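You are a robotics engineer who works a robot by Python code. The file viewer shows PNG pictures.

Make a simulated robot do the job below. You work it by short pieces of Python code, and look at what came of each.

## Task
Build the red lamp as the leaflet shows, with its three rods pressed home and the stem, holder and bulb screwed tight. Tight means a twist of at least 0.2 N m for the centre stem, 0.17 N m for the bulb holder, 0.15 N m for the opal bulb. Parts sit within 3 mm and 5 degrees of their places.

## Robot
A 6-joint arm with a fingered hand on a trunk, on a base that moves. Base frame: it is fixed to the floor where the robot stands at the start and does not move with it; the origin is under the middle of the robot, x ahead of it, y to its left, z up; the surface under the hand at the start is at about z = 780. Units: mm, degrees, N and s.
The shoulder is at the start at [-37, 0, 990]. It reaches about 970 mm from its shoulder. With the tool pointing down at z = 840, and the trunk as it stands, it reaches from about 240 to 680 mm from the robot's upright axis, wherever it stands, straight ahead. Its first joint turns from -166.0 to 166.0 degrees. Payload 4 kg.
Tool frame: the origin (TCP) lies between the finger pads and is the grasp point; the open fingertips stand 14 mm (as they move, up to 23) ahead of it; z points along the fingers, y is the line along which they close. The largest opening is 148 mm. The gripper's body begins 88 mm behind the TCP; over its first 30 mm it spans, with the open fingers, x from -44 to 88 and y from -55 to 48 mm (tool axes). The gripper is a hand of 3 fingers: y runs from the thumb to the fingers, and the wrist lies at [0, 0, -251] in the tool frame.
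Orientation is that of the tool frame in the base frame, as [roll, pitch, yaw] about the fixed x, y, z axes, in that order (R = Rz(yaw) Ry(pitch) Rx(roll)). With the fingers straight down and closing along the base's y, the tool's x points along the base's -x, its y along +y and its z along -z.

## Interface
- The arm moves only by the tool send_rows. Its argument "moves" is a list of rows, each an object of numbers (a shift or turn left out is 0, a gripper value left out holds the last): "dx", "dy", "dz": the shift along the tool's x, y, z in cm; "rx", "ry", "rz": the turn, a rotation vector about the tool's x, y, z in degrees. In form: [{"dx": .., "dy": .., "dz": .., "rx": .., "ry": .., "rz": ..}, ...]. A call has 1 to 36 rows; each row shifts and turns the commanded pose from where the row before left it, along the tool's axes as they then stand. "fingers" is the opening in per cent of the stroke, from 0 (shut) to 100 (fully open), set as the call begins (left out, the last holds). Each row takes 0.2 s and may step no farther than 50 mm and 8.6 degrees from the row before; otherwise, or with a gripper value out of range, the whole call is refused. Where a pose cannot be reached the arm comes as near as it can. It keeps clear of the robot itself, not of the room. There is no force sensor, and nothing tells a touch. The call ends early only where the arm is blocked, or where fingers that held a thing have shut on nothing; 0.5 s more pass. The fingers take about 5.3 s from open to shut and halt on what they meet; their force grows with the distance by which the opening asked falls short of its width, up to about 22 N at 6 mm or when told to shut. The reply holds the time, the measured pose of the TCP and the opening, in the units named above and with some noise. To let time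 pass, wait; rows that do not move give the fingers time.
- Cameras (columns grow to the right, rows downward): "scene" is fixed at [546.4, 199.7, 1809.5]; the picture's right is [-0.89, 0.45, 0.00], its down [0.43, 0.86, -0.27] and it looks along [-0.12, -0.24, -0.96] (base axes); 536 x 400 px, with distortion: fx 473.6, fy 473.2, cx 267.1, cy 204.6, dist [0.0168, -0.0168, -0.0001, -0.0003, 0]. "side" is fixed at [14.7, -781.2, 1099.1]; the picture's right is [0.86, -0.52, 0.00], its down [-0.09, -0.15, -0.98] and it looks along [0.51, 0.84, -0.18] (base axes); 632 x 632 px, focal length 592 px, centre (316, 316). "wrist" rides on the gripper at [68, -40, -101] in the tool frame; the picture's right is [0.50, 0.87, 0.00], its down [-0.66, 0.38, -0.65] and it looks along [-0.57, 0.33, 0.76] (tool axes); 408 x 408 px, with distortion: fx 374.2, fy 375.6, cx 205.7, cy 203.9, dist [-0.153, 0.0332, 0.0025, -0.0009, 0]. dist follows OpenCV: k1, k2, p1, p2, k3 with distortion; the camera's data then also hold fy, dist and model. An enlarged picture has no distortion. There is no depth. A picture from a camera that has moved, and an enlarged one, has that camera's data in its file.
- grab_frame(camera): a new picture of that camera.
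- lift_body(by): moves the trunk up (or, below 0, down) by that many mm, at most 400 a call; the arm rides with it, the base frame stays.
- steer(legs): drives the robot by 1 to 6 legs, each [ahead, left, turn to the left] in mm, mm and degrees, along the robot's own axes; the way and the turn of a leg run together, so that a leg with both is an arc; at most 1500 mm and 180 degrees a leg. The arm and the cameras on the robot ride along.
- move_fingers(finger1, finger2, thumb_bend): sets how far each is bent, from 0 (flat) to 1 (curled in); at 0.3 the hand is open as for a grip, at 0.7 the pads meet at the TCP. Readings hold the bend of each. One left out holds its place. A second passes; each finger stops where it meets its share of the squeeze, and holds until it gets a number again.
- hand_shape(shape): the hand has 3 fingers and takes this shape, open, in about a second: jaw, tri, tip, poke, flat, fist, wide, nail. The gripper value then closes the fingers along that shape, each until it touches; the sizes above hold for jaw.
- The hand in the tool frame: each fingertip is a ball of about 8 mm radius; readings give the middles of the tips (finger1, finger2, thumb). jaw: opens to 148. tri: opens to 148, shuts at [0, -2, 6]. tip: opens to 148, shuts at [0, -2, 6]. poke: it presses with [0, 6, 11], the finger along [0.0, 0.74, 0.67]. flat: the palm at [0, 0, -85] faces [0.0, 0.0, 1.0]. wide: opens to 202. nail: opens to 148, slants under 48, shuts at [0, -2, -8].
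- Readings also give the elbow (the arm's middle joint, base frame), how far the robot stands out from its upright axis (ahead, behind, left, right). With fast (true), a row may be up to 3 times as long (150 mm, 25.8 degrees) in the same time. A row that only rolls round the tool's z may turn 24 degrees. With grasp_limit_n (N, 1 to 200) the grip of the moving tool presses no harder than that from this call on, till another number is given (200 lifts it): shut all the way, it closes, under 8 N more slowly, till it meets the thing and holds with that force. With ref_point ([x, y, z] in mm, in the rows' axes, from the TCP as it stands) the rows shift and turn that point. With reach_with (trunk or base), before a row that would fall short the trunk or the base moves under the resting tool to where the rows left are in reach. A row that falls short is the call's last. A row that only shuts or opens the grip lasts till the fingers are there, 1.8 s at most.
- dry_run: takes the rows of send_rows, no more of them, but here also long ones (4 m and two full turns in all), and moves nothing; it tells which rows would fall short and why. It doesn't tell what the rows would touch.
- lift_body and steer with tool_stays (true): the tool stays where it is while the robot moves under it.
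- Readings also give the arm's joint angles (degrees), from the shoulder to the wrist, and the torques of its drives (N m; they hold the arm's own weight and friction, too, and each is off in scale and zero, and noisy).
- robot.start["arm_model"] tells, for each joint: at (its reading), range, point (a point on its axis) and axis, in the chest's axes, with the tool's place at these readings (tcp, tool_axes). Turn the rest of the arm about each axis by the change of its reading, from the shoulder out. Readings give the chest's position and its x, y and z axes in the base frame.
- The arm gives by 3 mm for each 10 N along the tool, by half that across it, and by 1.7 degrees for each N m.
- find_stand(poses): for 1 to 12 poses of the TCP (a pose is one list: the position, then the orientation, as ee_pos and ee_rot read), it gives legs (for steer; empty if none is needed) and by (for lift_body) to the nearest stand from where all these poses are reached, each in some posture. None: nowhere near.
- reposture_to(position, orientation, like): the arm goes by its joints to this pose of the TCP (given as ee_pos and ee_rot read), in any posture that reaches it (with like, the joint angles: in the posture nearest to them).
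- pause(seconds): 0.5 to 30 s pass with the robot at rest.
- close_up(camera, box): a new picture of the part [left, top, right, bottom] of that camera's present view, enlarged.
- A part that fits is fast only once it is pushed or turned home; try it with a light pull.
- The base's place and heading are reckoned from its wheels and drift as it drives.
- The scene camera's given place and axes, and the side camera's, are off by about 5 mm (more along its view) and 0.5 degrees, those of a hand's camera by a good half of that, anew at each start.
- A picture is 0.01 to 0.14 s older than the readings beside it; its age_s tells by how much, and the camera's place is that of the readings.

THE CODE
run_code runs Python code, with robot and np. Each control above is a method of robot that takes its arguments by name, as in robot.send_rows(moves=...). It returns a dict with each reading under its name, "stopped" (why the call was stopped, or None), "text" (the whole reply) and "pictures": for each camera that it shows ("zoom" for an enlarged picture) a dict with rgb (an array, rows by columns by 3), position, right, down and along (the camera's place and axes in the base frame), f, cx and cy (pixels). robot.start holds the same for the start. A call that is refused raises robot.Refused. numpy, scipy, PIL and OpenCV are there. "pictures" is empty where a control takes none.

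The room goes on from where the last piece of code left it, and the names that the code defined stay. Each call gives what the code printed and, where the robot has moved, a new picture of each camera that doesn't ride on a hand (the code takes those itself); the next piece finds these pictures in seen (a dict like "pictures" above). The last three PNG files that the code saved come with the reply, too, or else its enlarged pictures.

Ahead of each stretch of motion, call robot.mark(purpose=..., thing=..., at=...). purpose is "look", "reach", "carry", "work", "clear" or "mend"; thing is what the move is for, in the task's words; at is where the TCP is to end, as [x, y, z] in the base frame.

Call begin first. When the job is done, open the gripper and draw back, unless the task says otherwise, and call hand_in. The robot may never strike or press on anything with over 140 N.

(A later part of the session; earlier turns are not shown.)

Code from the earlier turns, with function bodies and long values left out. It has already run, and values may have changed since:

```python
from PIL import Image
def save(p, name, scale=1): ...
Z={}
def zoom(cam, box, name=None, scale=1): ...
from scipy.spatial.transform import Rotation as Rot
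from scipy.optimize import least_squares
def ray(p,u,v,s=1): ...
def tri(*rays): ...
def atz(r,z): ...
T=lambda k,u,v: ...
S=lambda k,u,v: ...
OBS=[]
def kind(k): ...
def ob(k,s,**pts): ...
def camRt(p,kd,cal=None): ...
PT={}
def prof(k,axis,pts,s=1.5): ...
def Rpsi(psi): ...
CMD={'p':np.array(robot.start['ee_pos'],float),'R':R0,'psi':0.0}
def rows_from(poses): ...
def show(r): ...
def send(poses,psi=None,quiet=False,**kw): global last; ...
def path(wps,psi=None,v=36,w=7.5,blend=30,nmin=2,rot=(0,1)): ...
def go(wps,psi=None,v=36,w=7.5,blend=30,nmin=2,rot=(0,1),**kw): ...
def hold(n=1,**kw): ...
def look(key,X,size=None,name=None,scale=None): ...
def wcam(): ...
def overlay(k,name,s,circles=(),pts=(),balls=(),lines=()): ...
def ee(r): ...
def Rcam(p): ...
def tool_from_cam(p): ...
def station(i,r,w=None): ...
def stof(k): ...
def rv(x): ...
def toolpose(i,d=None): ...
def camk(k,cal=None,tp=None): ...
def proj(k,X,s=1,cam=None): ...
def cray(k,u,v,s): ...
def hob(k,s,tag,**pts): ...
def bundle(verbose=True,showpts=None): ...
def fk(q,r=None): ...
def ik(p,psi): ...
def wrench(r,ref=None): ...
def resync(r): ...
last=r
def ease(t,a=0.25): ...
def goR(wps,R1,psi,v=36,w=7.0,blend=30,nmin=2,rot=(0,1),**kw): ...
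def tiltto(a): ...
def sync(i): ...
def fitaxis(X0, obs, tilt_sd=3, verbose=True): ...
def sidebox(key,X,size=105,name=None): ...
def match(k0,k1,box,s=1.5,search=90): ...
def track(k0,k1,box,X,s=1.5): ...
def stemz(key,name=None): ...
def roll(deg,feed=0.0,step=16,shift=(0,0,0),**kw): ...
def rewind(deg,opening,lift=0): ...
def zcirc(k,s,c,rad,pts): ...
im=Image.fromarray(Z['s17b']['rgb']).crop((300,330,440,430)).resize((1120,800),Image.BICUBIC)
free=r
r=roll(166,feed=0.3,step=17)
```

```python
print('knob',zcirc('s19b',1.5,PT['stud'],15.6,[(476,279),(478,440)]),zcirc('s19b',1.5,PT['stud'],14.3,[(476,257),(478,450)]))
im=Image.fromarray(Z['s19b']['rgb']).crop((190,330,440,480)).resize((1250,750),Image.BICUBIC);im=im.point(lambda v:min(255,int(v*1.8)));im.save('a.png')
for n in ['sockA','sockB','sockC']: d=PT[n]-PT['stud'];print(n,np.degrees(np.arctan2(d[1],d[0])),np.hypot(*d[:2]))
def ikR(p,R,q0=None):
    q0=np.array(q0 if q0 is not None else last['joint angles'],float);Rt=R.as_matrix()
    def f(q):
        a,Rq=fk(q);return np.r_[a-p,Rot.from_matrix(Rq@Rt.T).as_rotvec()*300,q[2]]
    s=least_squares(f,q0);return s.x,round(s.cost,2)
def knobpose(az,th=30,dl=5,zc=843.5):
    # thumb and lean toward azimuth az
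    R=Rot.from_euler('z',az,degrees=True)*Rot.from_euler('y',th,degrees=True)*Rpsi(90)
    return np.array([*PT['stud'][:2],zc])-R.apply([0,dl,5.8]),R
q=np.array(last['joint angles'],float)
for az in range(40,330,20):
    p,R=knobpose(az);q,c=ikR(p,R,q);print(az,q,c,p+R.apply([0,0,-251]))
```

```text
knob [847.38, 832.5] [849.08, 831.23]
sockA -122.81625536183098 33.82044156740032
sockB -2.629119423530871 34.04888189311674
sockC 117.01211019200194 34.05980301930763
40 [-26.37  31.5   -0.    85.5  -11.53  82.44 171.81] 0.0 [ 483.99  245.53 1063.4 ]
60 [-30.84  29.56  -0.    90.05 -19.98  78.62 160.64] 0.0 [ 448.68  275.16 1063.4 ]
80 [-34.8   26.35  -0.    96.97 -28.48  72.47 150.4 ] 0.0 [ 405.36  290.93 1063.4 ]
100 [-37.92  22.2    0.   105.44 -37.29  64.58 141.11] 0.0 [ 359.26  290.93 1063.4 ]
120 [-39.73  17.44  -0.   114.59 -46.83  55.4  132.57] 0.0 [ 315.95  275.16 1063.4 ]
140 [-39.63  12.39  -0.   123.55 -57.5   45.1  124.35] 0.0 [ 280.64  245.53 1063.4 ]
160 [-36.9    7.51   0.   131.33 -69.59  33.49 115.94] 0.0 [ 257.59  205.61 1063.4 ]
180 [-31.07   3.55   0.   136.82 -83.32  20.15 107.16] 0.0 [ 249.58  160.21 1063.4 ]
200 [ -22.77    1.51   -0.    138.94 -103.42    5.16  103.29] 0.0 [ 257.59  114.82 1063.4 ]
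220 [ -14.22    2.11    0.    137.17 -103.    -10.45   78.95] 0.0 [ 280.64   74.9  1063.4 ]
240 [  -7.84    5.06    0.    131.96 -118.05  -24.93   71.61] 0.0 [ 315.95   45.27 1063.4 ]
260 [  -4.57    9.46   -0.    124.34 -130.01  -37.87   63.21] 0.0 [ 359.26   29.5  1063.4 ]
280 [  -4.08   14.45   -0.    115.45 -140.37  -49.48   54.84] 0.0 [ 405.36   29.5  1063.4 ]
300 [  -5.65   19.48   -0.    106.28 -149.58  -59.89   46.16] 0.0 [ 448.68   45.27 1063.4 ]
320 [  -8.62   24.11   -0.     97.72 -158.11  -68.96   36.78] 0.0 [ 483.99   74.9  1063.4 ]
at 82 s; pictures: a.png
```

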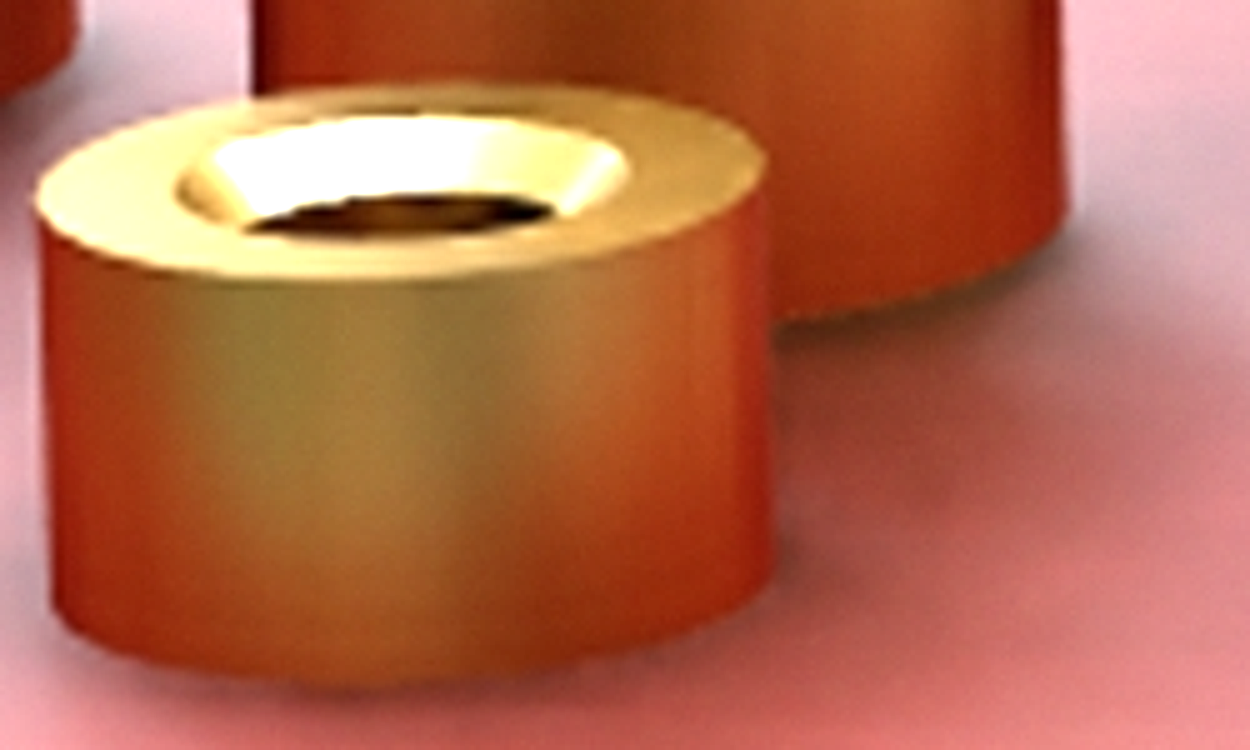

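```python
robot.mark(purpose='reach',thing='centre stem',at=[388,168,845])
TH,DL,ZC=29,8,844.3
pk,Rk=knobpose(78,TH,DL,ZC)
# rotate about the fingertip centre, then slide down
Ra=CMD['R'];d=(Rk*Ra.inv()).as_rotvec(degrees=True);print(np.linalg.norm(d))
c0=CMD['p']+Ra.apply([0,0,5.8]);poses=[(CMD['p'],Ra)]*3
N=18
for t in np.arange(1,N+1)/N:
    e=float(ease(t/0.55,0.2));f=float(ease((t-0.35)/0.65,0.3));Ri=Rot.from_rotvec(d*e,degrees=True)*Ra
    c=c0+(np.array([*PT['stud'][:2],ZC+14])-c0)*f;p=c-Ri.apply([0,DL*e,5.8]);poses.append((p,Ri))
    tp=Ri.inv().apply(np.array([*PT['stud'][:2],977])-p);a_=Ri.inv().apply([0,0,1])
    pts=tp-np.outer(np.linspace(0,80,81),a_);cl=np.hypot(np.maximum(pts[:,1]-48,0),np.maximum(pts[:,2]+85,0)).min()-3.9
    print(round(cl,1),end=' ')
print();print(robot.dry_run(moves=rows_from(poses))['text'])
r=send(poses,-192,fingers=29);station(20,r);print(r['fingertips'])
look('w20a',[382,160,845],330,'a.png');look('s20a',[382,160,900],125,'b.png');look('t20a',[382,160,900],110,'c.png')
```

```text
47.656051729712956
16.0 16.1 16.6 17.3 18.3 19.6 20.8 20.8 19.0 14.9 10.0 6.3 5.1 5.1 5.1 5.1 5.1 5.1 
every row is in reach
fingertips at the last pose, as now bent (base frame): [[391.0, 163.0, 858.0], [375.0, 162.0, 858.0], [386.0, 175.0, 851.0]]
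t 87.9 stop None cmd [384.35 169.81 859.49] -192 pos [385.0, 169.7, 860.8] rot [151.1, 0.0, -12.0] open 42.8 j [-34.5, 25.2, 0.0, 95.9, -26.8, 73.9, 150.4] tq [-1.56, -19.14, -0.65, -6.51, -0.23, 0.41, 0.05]
station 20 ee-cmd [ 0.65 -0.11  1.31] cam-cmd [ 1.13 -1.08 -0.55] rot err [ 0.02 -0.08  0.02]
[[24.6, 14.4, 4.4], [-24.7, 14.8, 6.1], [-0.2, -28.6, 6.2]]
at 88 s; pictures: scene, side, a.png, b.png, c.png
```

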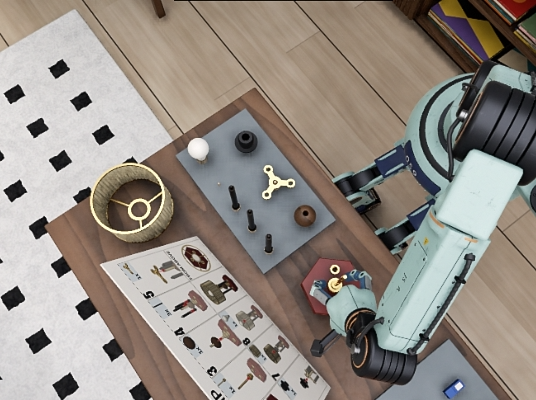

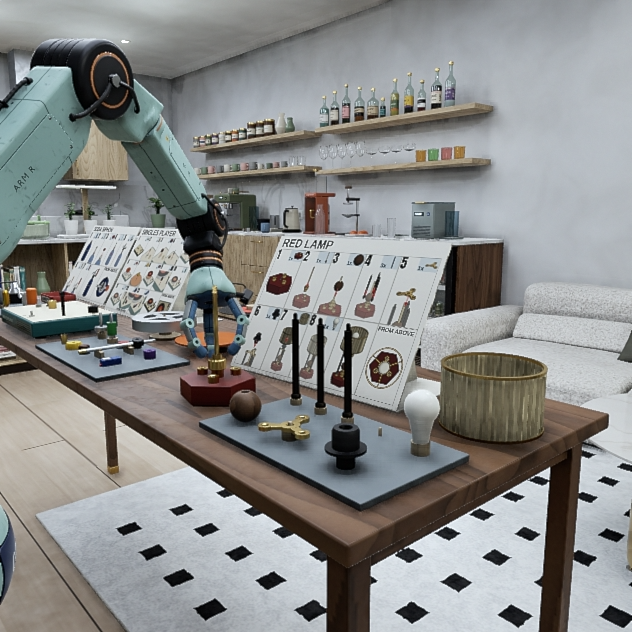

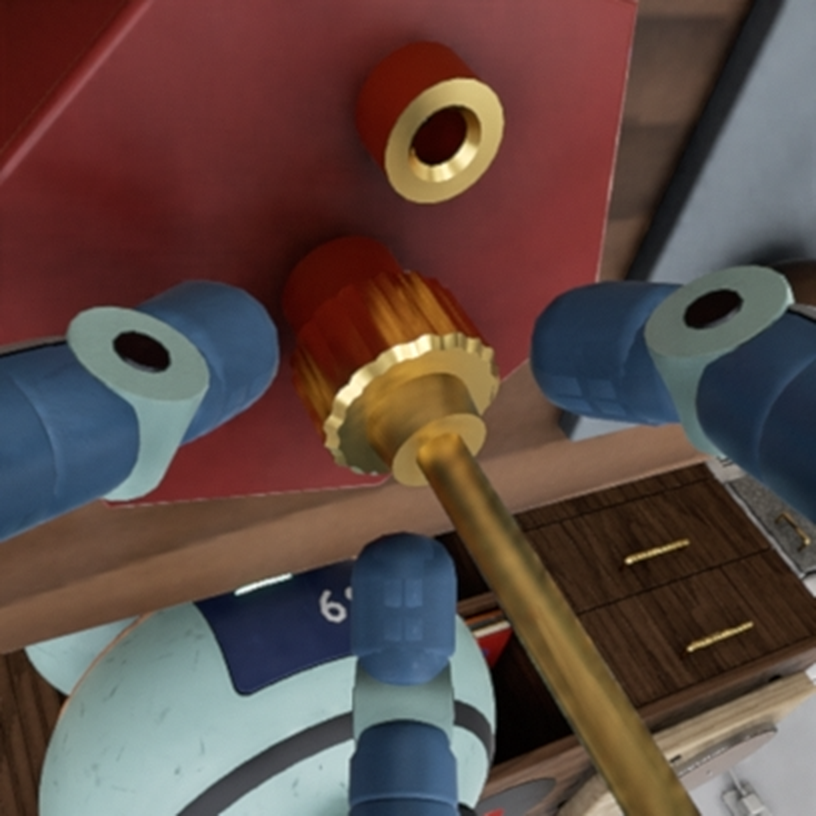

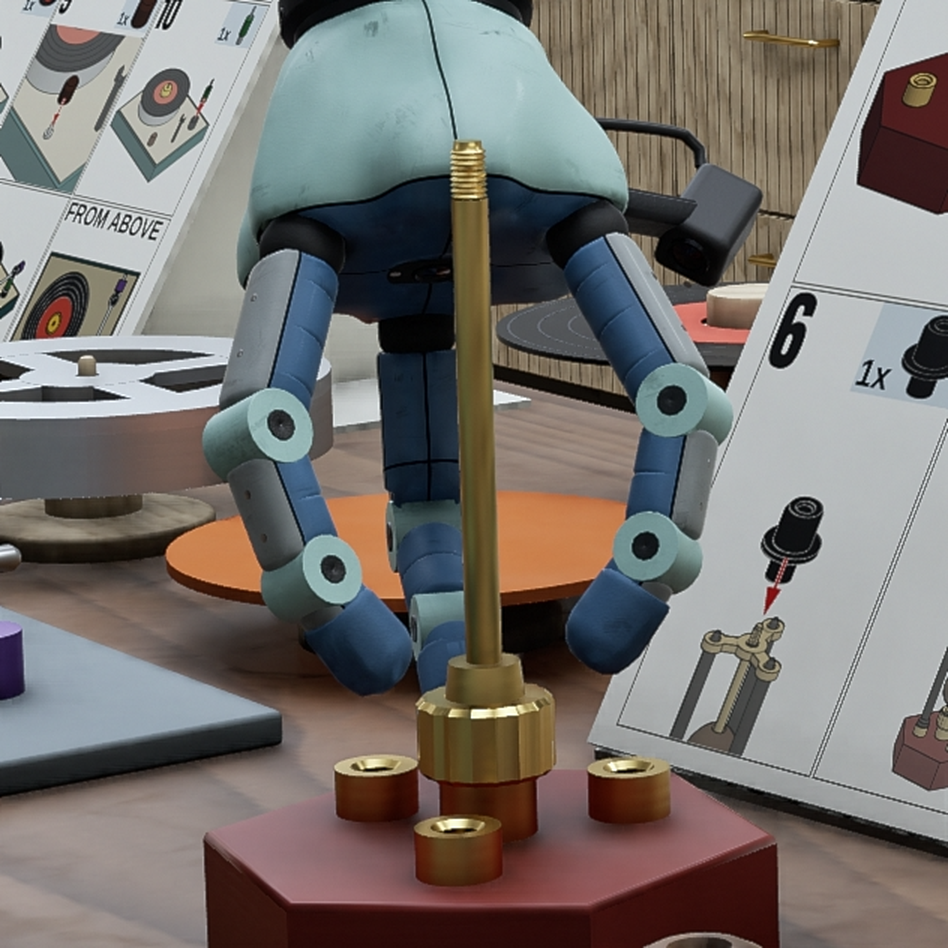

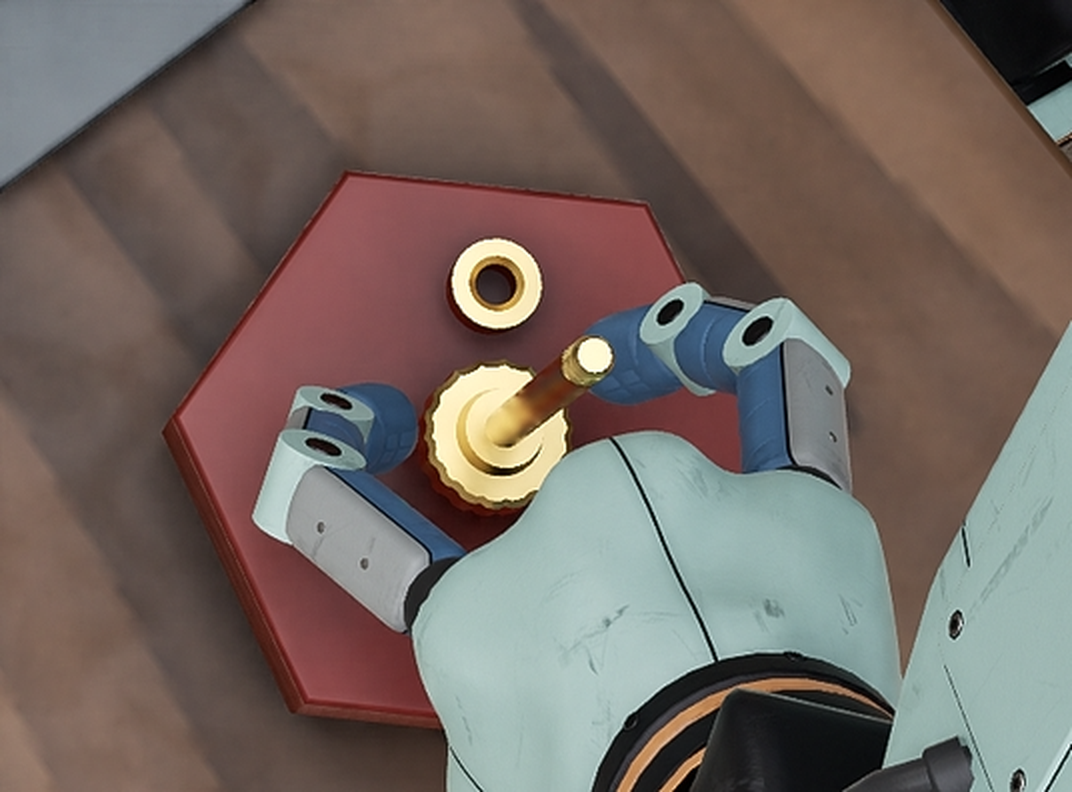

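```python
hob('s20a',1.5,'o29',f1m=(668,399),f1d=(644,545),f2m=(281,423),f2d=(335,568))
hob('t20a',2,'o29',f1m=(323,446),f1d=(336,400),f2m=(758,331),f2d=(670,312));hob('w20a',2,'o29',f1d=(713,306))
ob('w20a',2,sockA=(444,140),neckS=(439,450));ob('s20a',1.5,topS=(468,143),neckS=(484,661),sockA=(457,827),sockB=(628,766),sockC=(376,764));ob('t20a',2,topS=(595,355),neckS=(505,429),sockA=(497,283))
bundle(showpts=['stud','sockA','neckS','topS'])
sync(20)
pk,Rk=knobpose(78,27.5,8,844.6)
r=goR([pk],Rk,-192,v=5);free=r
r=hold(1,fingers=0,grasp_limit_n=14);station(21,r);p,R=toolpose(21)
for t in r['fingertips']: q=p+R@t-[*PT['stud'][:2],0];print(t,np.hypot(*q[:2]).round(1),q[2].round(1))
print(wrench(r,free))
look('w21a',[382,160,845],330,'a.png');look('s21a',[382,161,845],70,'b.png');look('t21a',[382,160,850],60,'c.png')
```

```text
cost 12344.132935064561 {'side': array([29.74, -3.7 , 40.41, -0.04, -2.25, -1.52]), 'scene': array([ 23.1 , -74.52,  33.99,  -4.63,  -2.  ,  -1.51]), 'wrist': array([-3.  , -4.02, 25.59, -2.87,  1.54, -2.13])}
{'To25d': array([ 31.16,   3.43, -12.34]), 'o100d': array([ 73.23,   6.12, -11.72]), 'o100m': array([ 62.07,   5.73, -43.19]), 'o25bd': array([ 38.1 ,  10.11, -11.87]), 'o25d': array([37.97,  7.87, -8.27]), 'o25m': array([ 50.18,   7.24, -38.91]), 'o29d': array([38.92,  0.83,  1.33]), 'o29m': array([ 50.98,   3.77, -29.48])}
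st 0 [-3.94  0.71 -2.9   0.67  0.49  0.12] true-cmd [-3.62  0.06 -2.97]
st 1 [-1.63  7.12  3.03 -0.    0.47  0.19] true-cmd [-0.19  5.54  2.13]
st 4 [-3.54  2.01  0.24  0.03 -0.21 -0.13] true-cmd [-3.44  2.15  0.15]
st 6 [-2.28  1.67  0.64  0.08  0.31  0.27] true-cmd [-0.84  1.22  0.66]
st 10 [ 7.6  -6.3  -3.39 -0.43 -0.6   0.16] true-cmd [ 5.33 -7.96 -3.21]
st 12 [ 7.64 -5.81 -3.64 -0.33 -0.53  0.16] true-cmd [ 8.32 -6.18 -3.5 ]
st 13 [-9.32  4.49 -1.76  0.18  0.58  0.31] true-cmd [-8.92  2.79 -1.57]
st 14 [12.01 -0.76 -3.79  0.11 -0.78  0.21] true-cmd [12.78  0.24 -2.98]
st 20 [-6.19 -2.19 11.41 -0.7   2.84 -0.08] true-cmd [-5.23 -2.93 11.51]
stud [382.98 163.81 825.54]
sockA [369.89 136.9  822.29]
neckS [379.09 159.33 861.91]
topS [375.59 153.99 970.1 ]
  res ('t_base', 'sockA', 559) [-2.81  3.16]
  res ('t_base', 'sockB', 370) [0.7  0.53]
  res ('t_base', 'sockC', 708) [-1.32 -0.34]
  res ('s_base', 'sockA', 392) [3.04 1.59]
  res ('s_base', 'sockB', 595) [-0.16  1.22]
  res ('s_base', 'sockC', 294) [0.88 0.47]
  res ('s_base', 'ball', 679) [1.03 0.39]
  res ('s_base', 'mat1', 261) [ 0.69 -0.51]
  res ('t_mid', 'mat1', 1027) [ 0.71 -0.3 ]
  res ('t_mid', 'peg', 493) [-0.39 -0.71]
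  res ('t_mid', 'sp3', 419) [-0.57  0.12]
  res ('s_mid', 'peg', 362) [0.74 0.62]
  res ('s_mid', 'sp1', 138) [ 0.09 -0.41]
  res ('s_mid', 'sp3', 474) [1.07 0.79]
  res ('s_mid', 'holder', 866) [-0.76  0.06]
  res ('s_mid', 'mat2', 466) [-0.85  0.79]
  res ('t_stem', 'holder', 752) [-0.76 -0.08]
  res ('t_stem', 'stem', 389) [0.6 0.6]
  res ('s_tops', 'rod1', 93) [ 0.93 -1.77]
  res ('s_tops', 'rod2', 320) [ 0.88 -0.83]
  res ('s_tops', 'rod3', 571) [1.11 0.24]
  res ('t_rods', 'rod3', 305) [0.09 0.88]
  res ('t_rods', 'rod2', 484) [0.5  0.58]
  res ('t_rods', 'rod1', 668) [0.36 0.68]
  res ('w0a', 'stem', 182) [-0.89  0.37]
  res ('w0a', 'rod3', 695) [-0.89 -0.33]
  res ('w0b', 'rod2', 347) [-0.04 -0.94]
  res ('w0b', 'rod1', 693) [-0.05 -1.36]
  res ('w0b', 'mat2', 447) [-0.56  0.54]
  res ('w0c', 'peg', 158) [1.24 0.35]
  res ('w0c', 'sp3', 119) [0.16 0.9 ]
  res ('w0c', 'ball', 732) [ 0.86 -0.11]
  res ('w1b', 'stem', 409) [-0.09 -0.49]
  res ('w1c', 'rod3', 418) [ 1.46 -0.44]
  res ('w1c', 'L2', 130) [-0.58  0.02]
  res ('w1c', 'L3', 55) [-0.36  0.22]
  res ('s_tops', 'L2', 819) [-0.39 -0.05]
  res ('s_tops', 'L1', 941) [-0.46  0.08]
  res ('w1d', 'sp3', 444) [ 1.31 -0.73]
  res ('s4b', 'ltop', 396) [0.67 0.6 ]
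  res ('s4b', 'lneck', 514) [ 0.41 -0.42]
  res ('w4a', 'ltop', 502) [ 0.95 -0.41]
  res ('w4a', 'lneck', 238) [-0.4   0.33]
  res ('w6a', 'ltop', 400) [-0.41  0.78]
  res ('w6a', 'lneck', 398) [ 0.77 -0.64]
  res ('w10a', 'sockA', 645) [-0.43 -1.28]
  res ('w12a', 'sockA', 657) [-0.42 -1.24]
  res ('w13a', 'sockA', 167) [-0.36  0.54]
  res ('w13a', 'sockC', 635) [ 1.07 -1.66]
  res ('w14a', 'sockB', 323) [-0.02 -0.61]
  res ('w14a', 'sockA', 646) [ 0.05 -1.85]
  res ('w14a', 'sockC', 245) [-0.45  0.85]
  res ('w20a', 'sockA', 444) [-5.05 18.12]
  res ('w20a', 'neckS', 439) [-1.79 -8.53]
  res ('s20a', 'topS', 468) [-1.01 -0.13]
  res ('s20a', 'neckS', 484) [-1.74 -7.38]
  res ('s20a', 'sockA', 457) [3.3 1.3]
  res ('s20a', 'sockB', 628) [-0.    1.24]
  res ('s20a', 'sockC', 376) [0.84 0.55]
  res ('t20a', 'topS', 595) [-1.01  0.11]
  res ('t20a', 'neckS', 505) [ 1.98 -4.07]
  res ('t20a', 'sockA', 497) [-2.7   3.28]
  res ('s_hand', 'f1', 'o100d') [-1.18  0.26]
  res ('t_hand', 'f1', 'o100m') [-0.96  0.58]
  res ('t_hand', 'f2', 'o100m') [-1.16  0.56]
  res ('t_hand', 'f2', 'o100d') [ 0.87 -1.1 ]
  res ('s1h', 'f1', 'o25m') [-0.32 -1.07]
  res ('s1h', 'f1', 'o25d') [ 0.63 -0.65]
  res ('s1h', 'f2', 'o25m') [-0.16  0.88]
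  res ('s1h', 'f2', 'o25d') [-0.44  1.44]
  res ('t1h', 'f1', 'o25m') [-0.74  0.9 ]
  res ('t1h', 'f1', 'o25d') [-0.67 -0.57]
  res ('t1h', 'f2', 'o25m') [-0.73  0.3 ]
  res ('t1h', 'f2', 'o25d') [ 2.09 -3.31]
  res ('w1a', 'f1', 'o25d') [ 4.14 -1.76]
  res ('s1h', 'th', 'To25d') [-1.53  0.67]
  res ('w1a', 'th', 'To25d') [-1.4   0.74]
  res ('s6a', 'f1', 'o25bd') [-0.45 -0.86]
  res ('s6a', 'f2', 'o25bd') [0.45 0.85]
  res ('s20a', 'f1', 'o29m') [0.36 3.01]
  res ('s20a', 'f1', 'o29d') [-3.26  2.89]
  res ('s20a', 'f2', 'o29m') [-0.65 -3.04]
  res ('s20a', 'f2', 'o29d') [-3.29 -2.13]
  res ('t20a', 'f1', 'o29m') [ 0.15 -1.49]
  res ('t20a', 'f1', 'o29d') [ 3.45 -2.09]
  res ('t20a', 'f2', 'o29m') [-0.25  1.49]
  res ('t20a', 'f2', 'o29d') [2.46 0.35]
  res ('w20a', 'f1', 'o29d') [ 1.29 -0.24]
t 90.0 stop None cmd [385.01 173.37 846.05] -192 pos [390.9, 177.5, 839.4] rot [153.9, -2.5, -11.6] open 43.1 j [-34.6, 26.0, 0.0, 97.5, -27.9, 68.1, 152.6] tq [-1.02, -16.42, -0.39, -5.93, -0.39, -1.09, 0.05]
t 92.5 stop None cmd [385.01 173.37 846.05] -192 pos [390.3, 178.5, 835.7] rot [153.7, -2.6, -11.6] open 16.3 j [-34.6, 26.3, 0.0, 97.6, -28.1, 67.9, 153.0] tq [0.28, -19.68, -0.29, -6.45, -1.12, 0.7, 0.0]
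station 21 ee-cmd [  5.29   5.13 -10.35] cam-cmd [  6.56   3.91 -12.04] rot err [ 0.66 -2.81  0.39]
[9.5, 4.9, 2.9] 17.5 834.6
[-24.6, 10.6, 5.0] 19.7 833.7
[0.2, -3.1, 3.0] 17.6 830.6
[-0.21 -3.29  8.45 -0.2   0.37 -0.12]
at 92 s; pictures: scene, side, a.png, b.png, c.png
```

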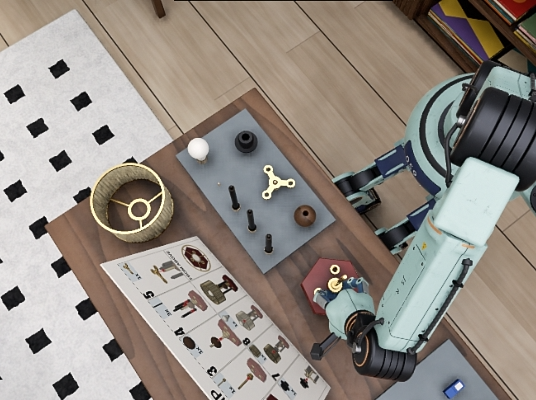

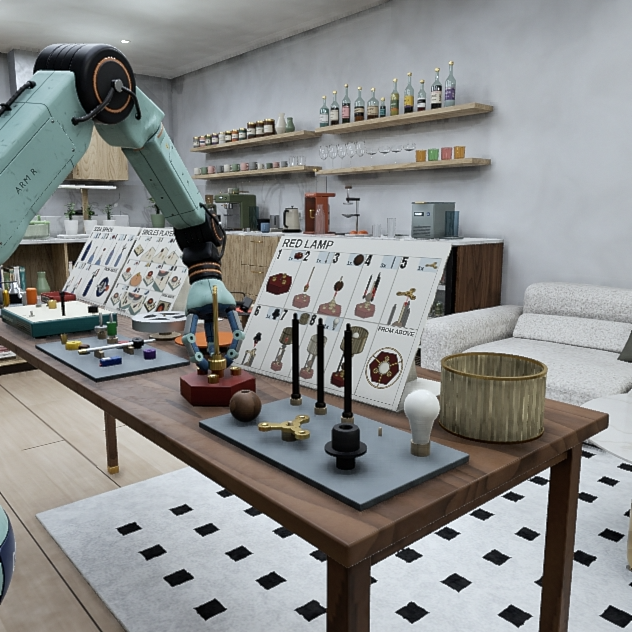

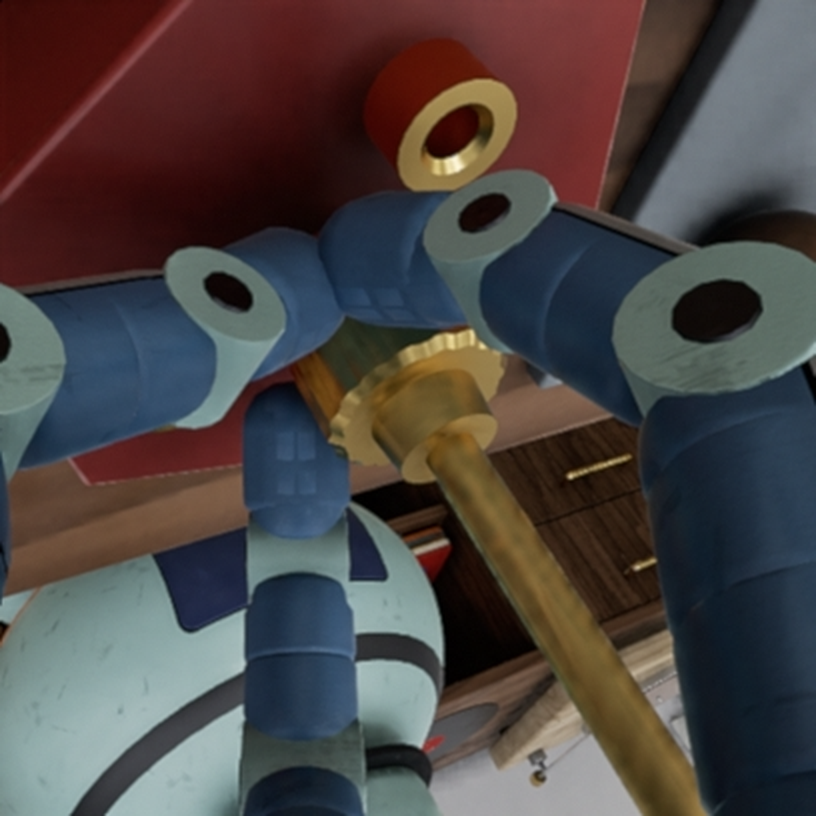

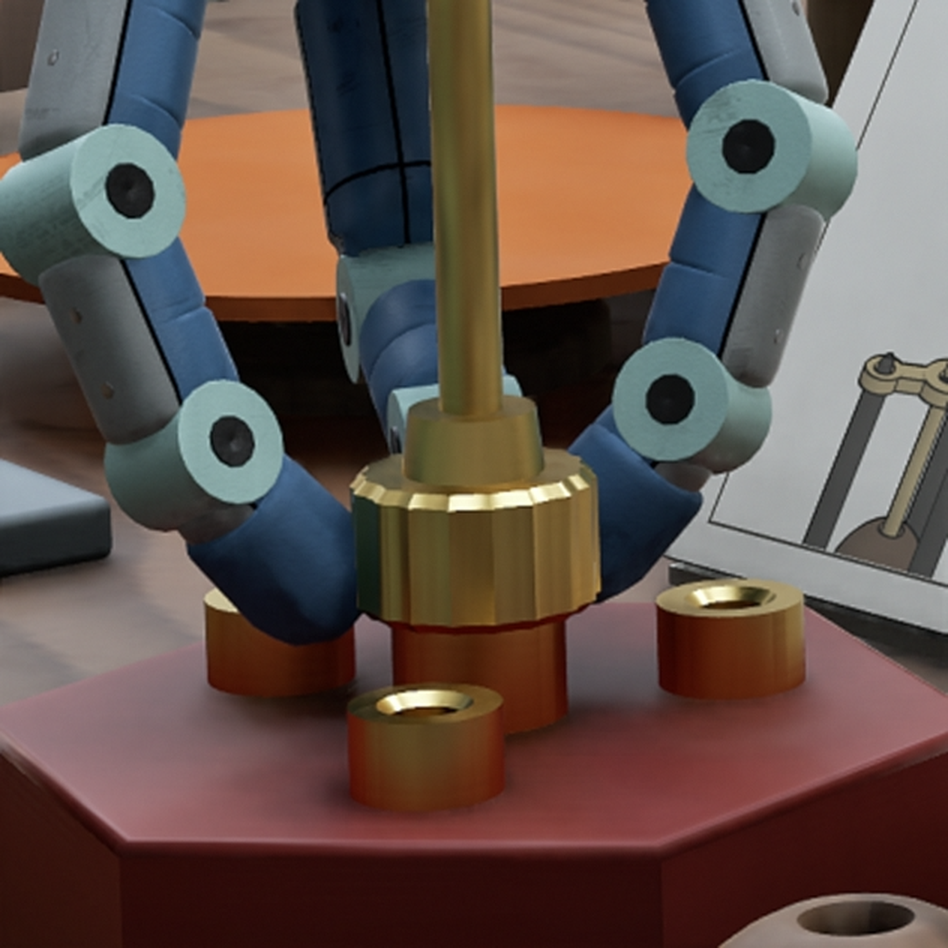

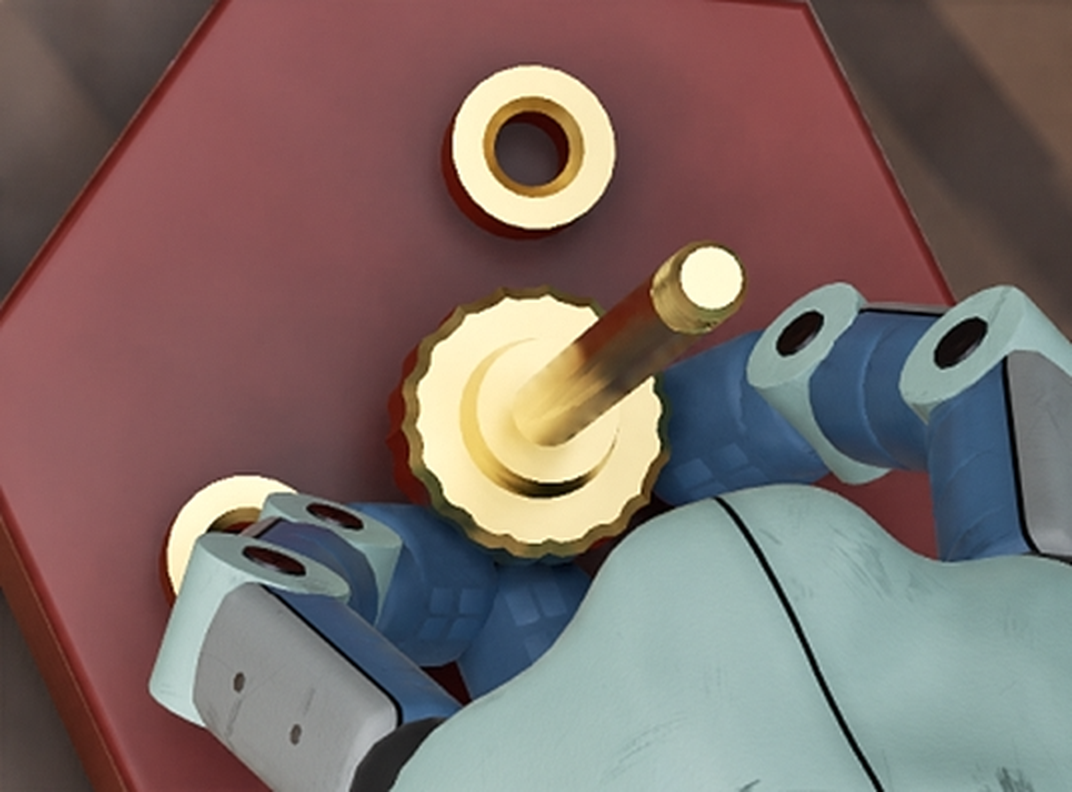

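```python
pb,Rb=toolpose(20)
OBS[:]=[o for o in OBS if not(o[0]=='w20a' and o[1]=='sockA')];ob('w20a',2,sockB=(444,140))
import io,contextlib
def refit(showpts=(),sts=()):
    buf=io.StringIO()
    with contextlib.redirect_stdout(buf): bundle(showpts=list(showpts) or ['stud'])
    L=buf.getvalue().splitlines();bad=[l for l in L if l.startswith('  res')]
    print(L[0][:12]);[print(l) for l in L[2:] if not l.startswith('  res') and (not l.startswith('st ') or int(l.split()[1]) in sts)];[print(l) for l in bad[:8]]
    assert len(bad)<5,'bad fit'
refit(['stud','sockA','neckS','topS'],[20])
pg,Rg=toolpose(20);Q=Rg@Rb.T
CMD['p']=pg+Q@(CMD['p']-pb);CMD['R']=Rot.from_matrix(Q)*CMD['R']
station(21,last)
print(tri(cray('t21a',535,147,2),cray('s21a',425,703,1.5)),tri(cray('t21a',547,411,2),cray('s21a',470,408,1.5)))
```

```text
cost 38.7482
st 20 [-0.62 -0.06 -0.18 -0.02 -0.02 -0.03] true-cmd [ 0.34 -0.8  -0.08]
stud [382.44 160.31 828.52]
sockA [364.08 131.89 827.52]
neckS [382.51 160.53 856.76]
topS [382.28 160.3  975.07]
  res ('s20a', 'f1', 'o29m') [ 0.45 -0.02]
station 21 ee-cmd [-1.51  2.7   0.84] cam-cmd [-0.24  1.48 -0.86] rot err [-0.02  0.05  0.33]
(array([364.11, 131.9 , 827.52]), [np.float64(0.07231552288522569), np.float64(0.07231552288503974)]) (array([382.53, 160.48, 856.66]), [np.float64(0.1508079635506558), np.float64(0.15080796355081777)])
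at 92 s; pictures: none, as the robot has not moved
```

```python
robot.mark(purpose='mend',thing='centre stem',at=[384,170,846])
pk,Rk=knobpose(78,27,7,844.2)
Ra=CMD['R'];d=(Rk*Ra.inv()).as_rotvec(degrees=True);p0=CMD['p'].copy();poses=[]
for t in np.arange(1,10)/9:
    e=float(ease((t-0.3)/0.7));f=float(ease(t/0.8));poses.append((p0+(pk-p0)*[e,e,f],Rot.from_rotvec(d*e,degrees=True)*Ra))
r=send(poses,-192,fingers=29);free=r;station(22,r)
look('w22a',[382,160,845],330,'a.png');look('s22a',[382,161,865],80,'b.png');look('t22a',[382,160,860],75,'c.png')
```

```text
t 95.8 stop None cmd [384.28 168.98 846.19] -192 pos [385.0, 169.7, 847.3] rot [153.1, 0.0, -11.9] open 44.2 j [-33.8, 25.2, 0.0, 97.5, -26.2, 70.4, 150.2] tq [-2.01, -18.55, -0.11, -6.49, -0.21, 0.41, 0.09]
station 22 ee-cmd [0.72 0.72 1.11] cam-cmd [ 0.12 -0.32  1.16] rot err [ 0.15 -0.11  0.08]
at 96 s; pictures: scene, side, a.png, b.png, c.png
```

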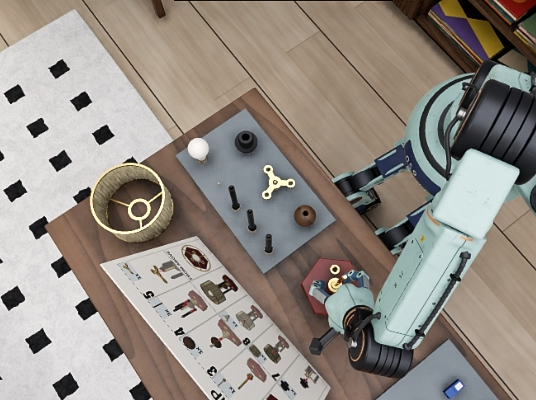

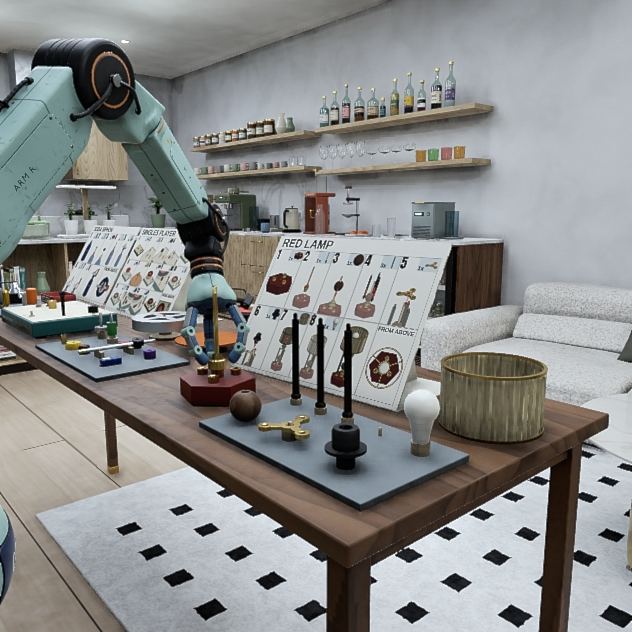

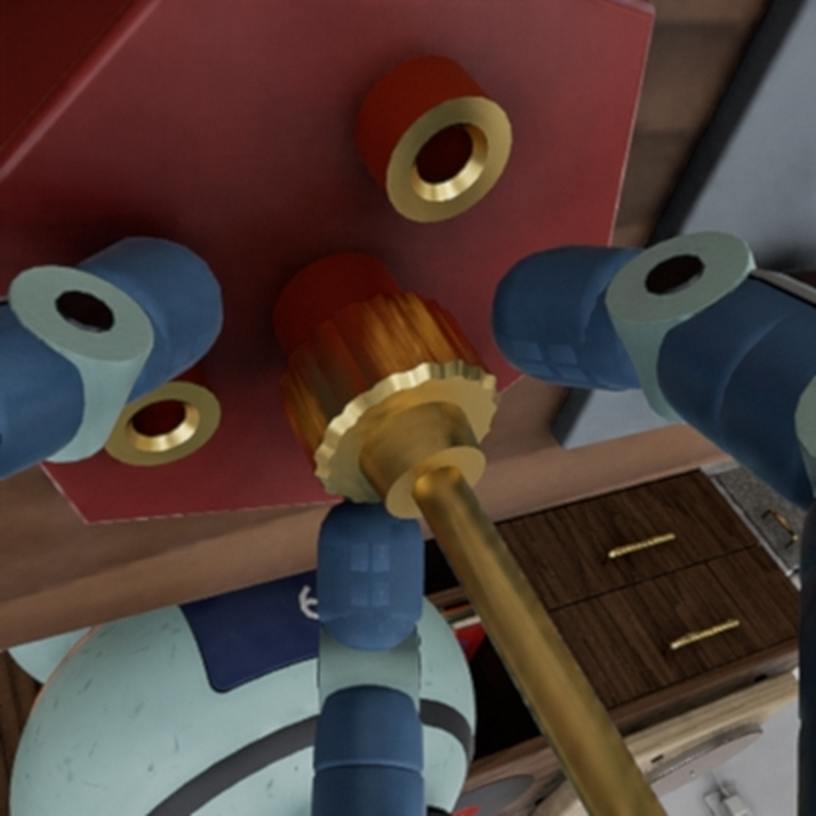

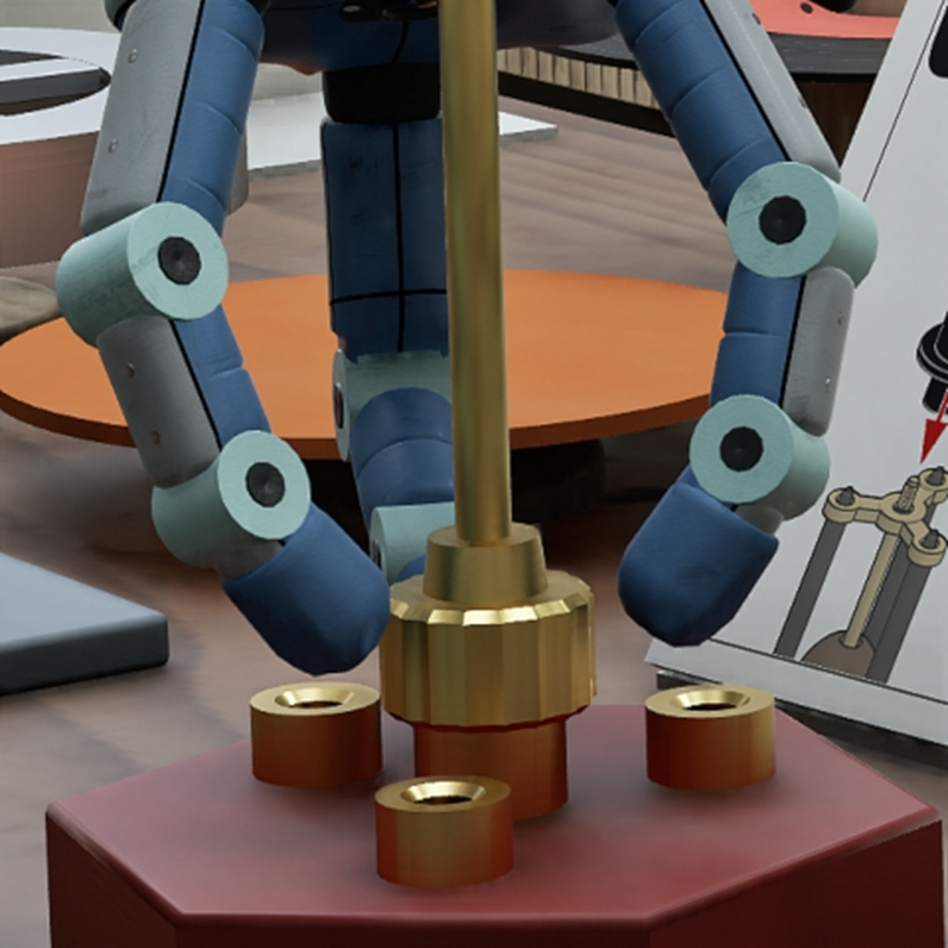

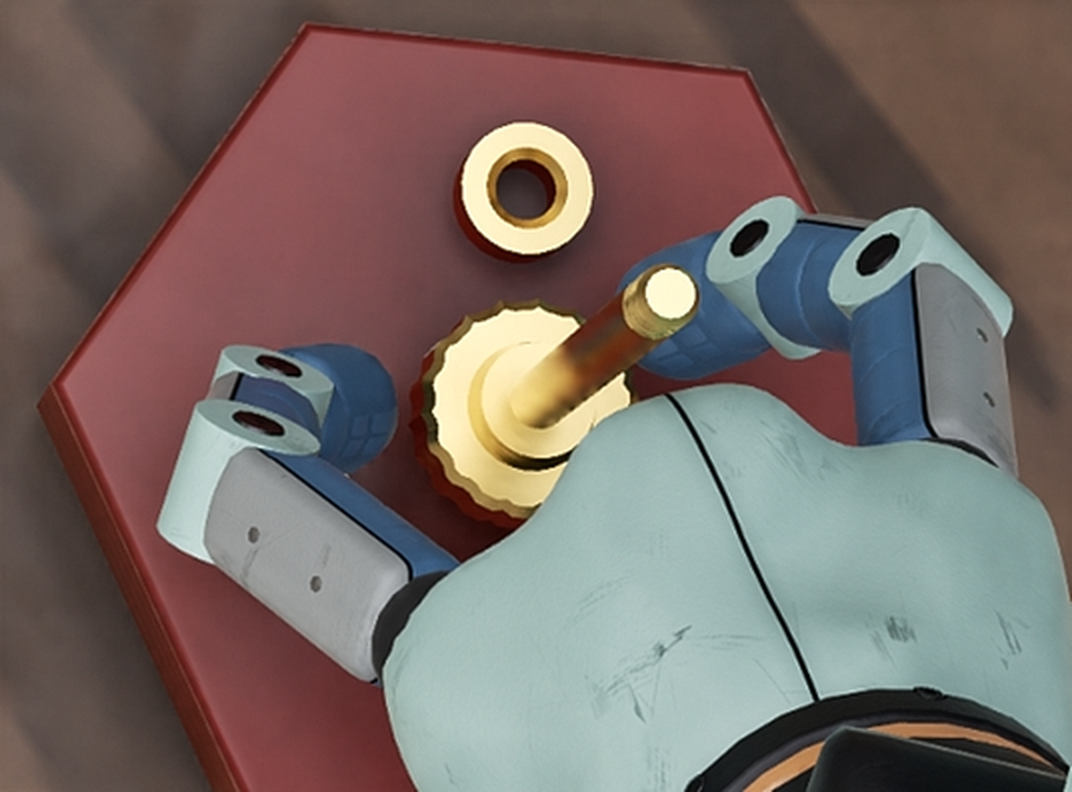

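```python
def tipsrel(i,r):
    p,R=toolpose(i)
    for t in r['fingertips']: q=p+R@t-[*PT['stud'][:2],0];print('  tip',t,'r',np.hypot(*q[:2]).round(1),'az',np.degrees(np.arctan2(q[1],q[0])).round(),'z',q[2].round(1))
tipsrel(22,r)
robot.mark(purpose='work',thing='centre stem',at=[389,166,846])
r=hold(1,fingers=0,grasp_limit_n=14);station(23,r);tipsrel(23,r);print(wrench(r,free))
look('w23a',[382,160,845],330,'a.png');look('s23a',[382,161,865],80,'b.png');look('t23a',[382,160,860],75,'c.png')
```

```text
tip [26.2, 14.7, 6.2] r 27.4 az -27.0 z 848.5
  tip [-23.1, 15.1, 5.5] r 23.8 az -175.0 z 849.2
  tip [0.6, -32.7, 5.8] r 35.6 az 77.0 z 827.4
t 97.5 stop None cmd [384.28 168.98 846.19] -192 pos [385.2, 170.0, 846.9] rot [153.2, 0.0, -11.8] open 26.5 j [-33.8, 25.2, 0.0, 97.5, -26.2, 70.3, 150.1] tq [-1.56, -19.84, -0.19, -6.51, -0.26, 0.63, 0.06]
station 23 ee-cmd [0.92 1.02 0.71] cam-cmd [0.29 0.01 0.76] rot err [ 0.21 -0.13  0.11]
  tip [19.6, 10.8, 5.0] r 20.2 az -19.0 z 847.4
  tip [-20.8, 11.4, 4.8] r 20.6 az 177.0 z 847.8
  tip [-0.1, -14.8, 5.6] r 20.0 az 77.0 z 835.3
[-1.35 -2.17  2.38  0.56 -0.24  0.09]
at 97 s; pictures: scene, side, a.png, b.png, c.png
```

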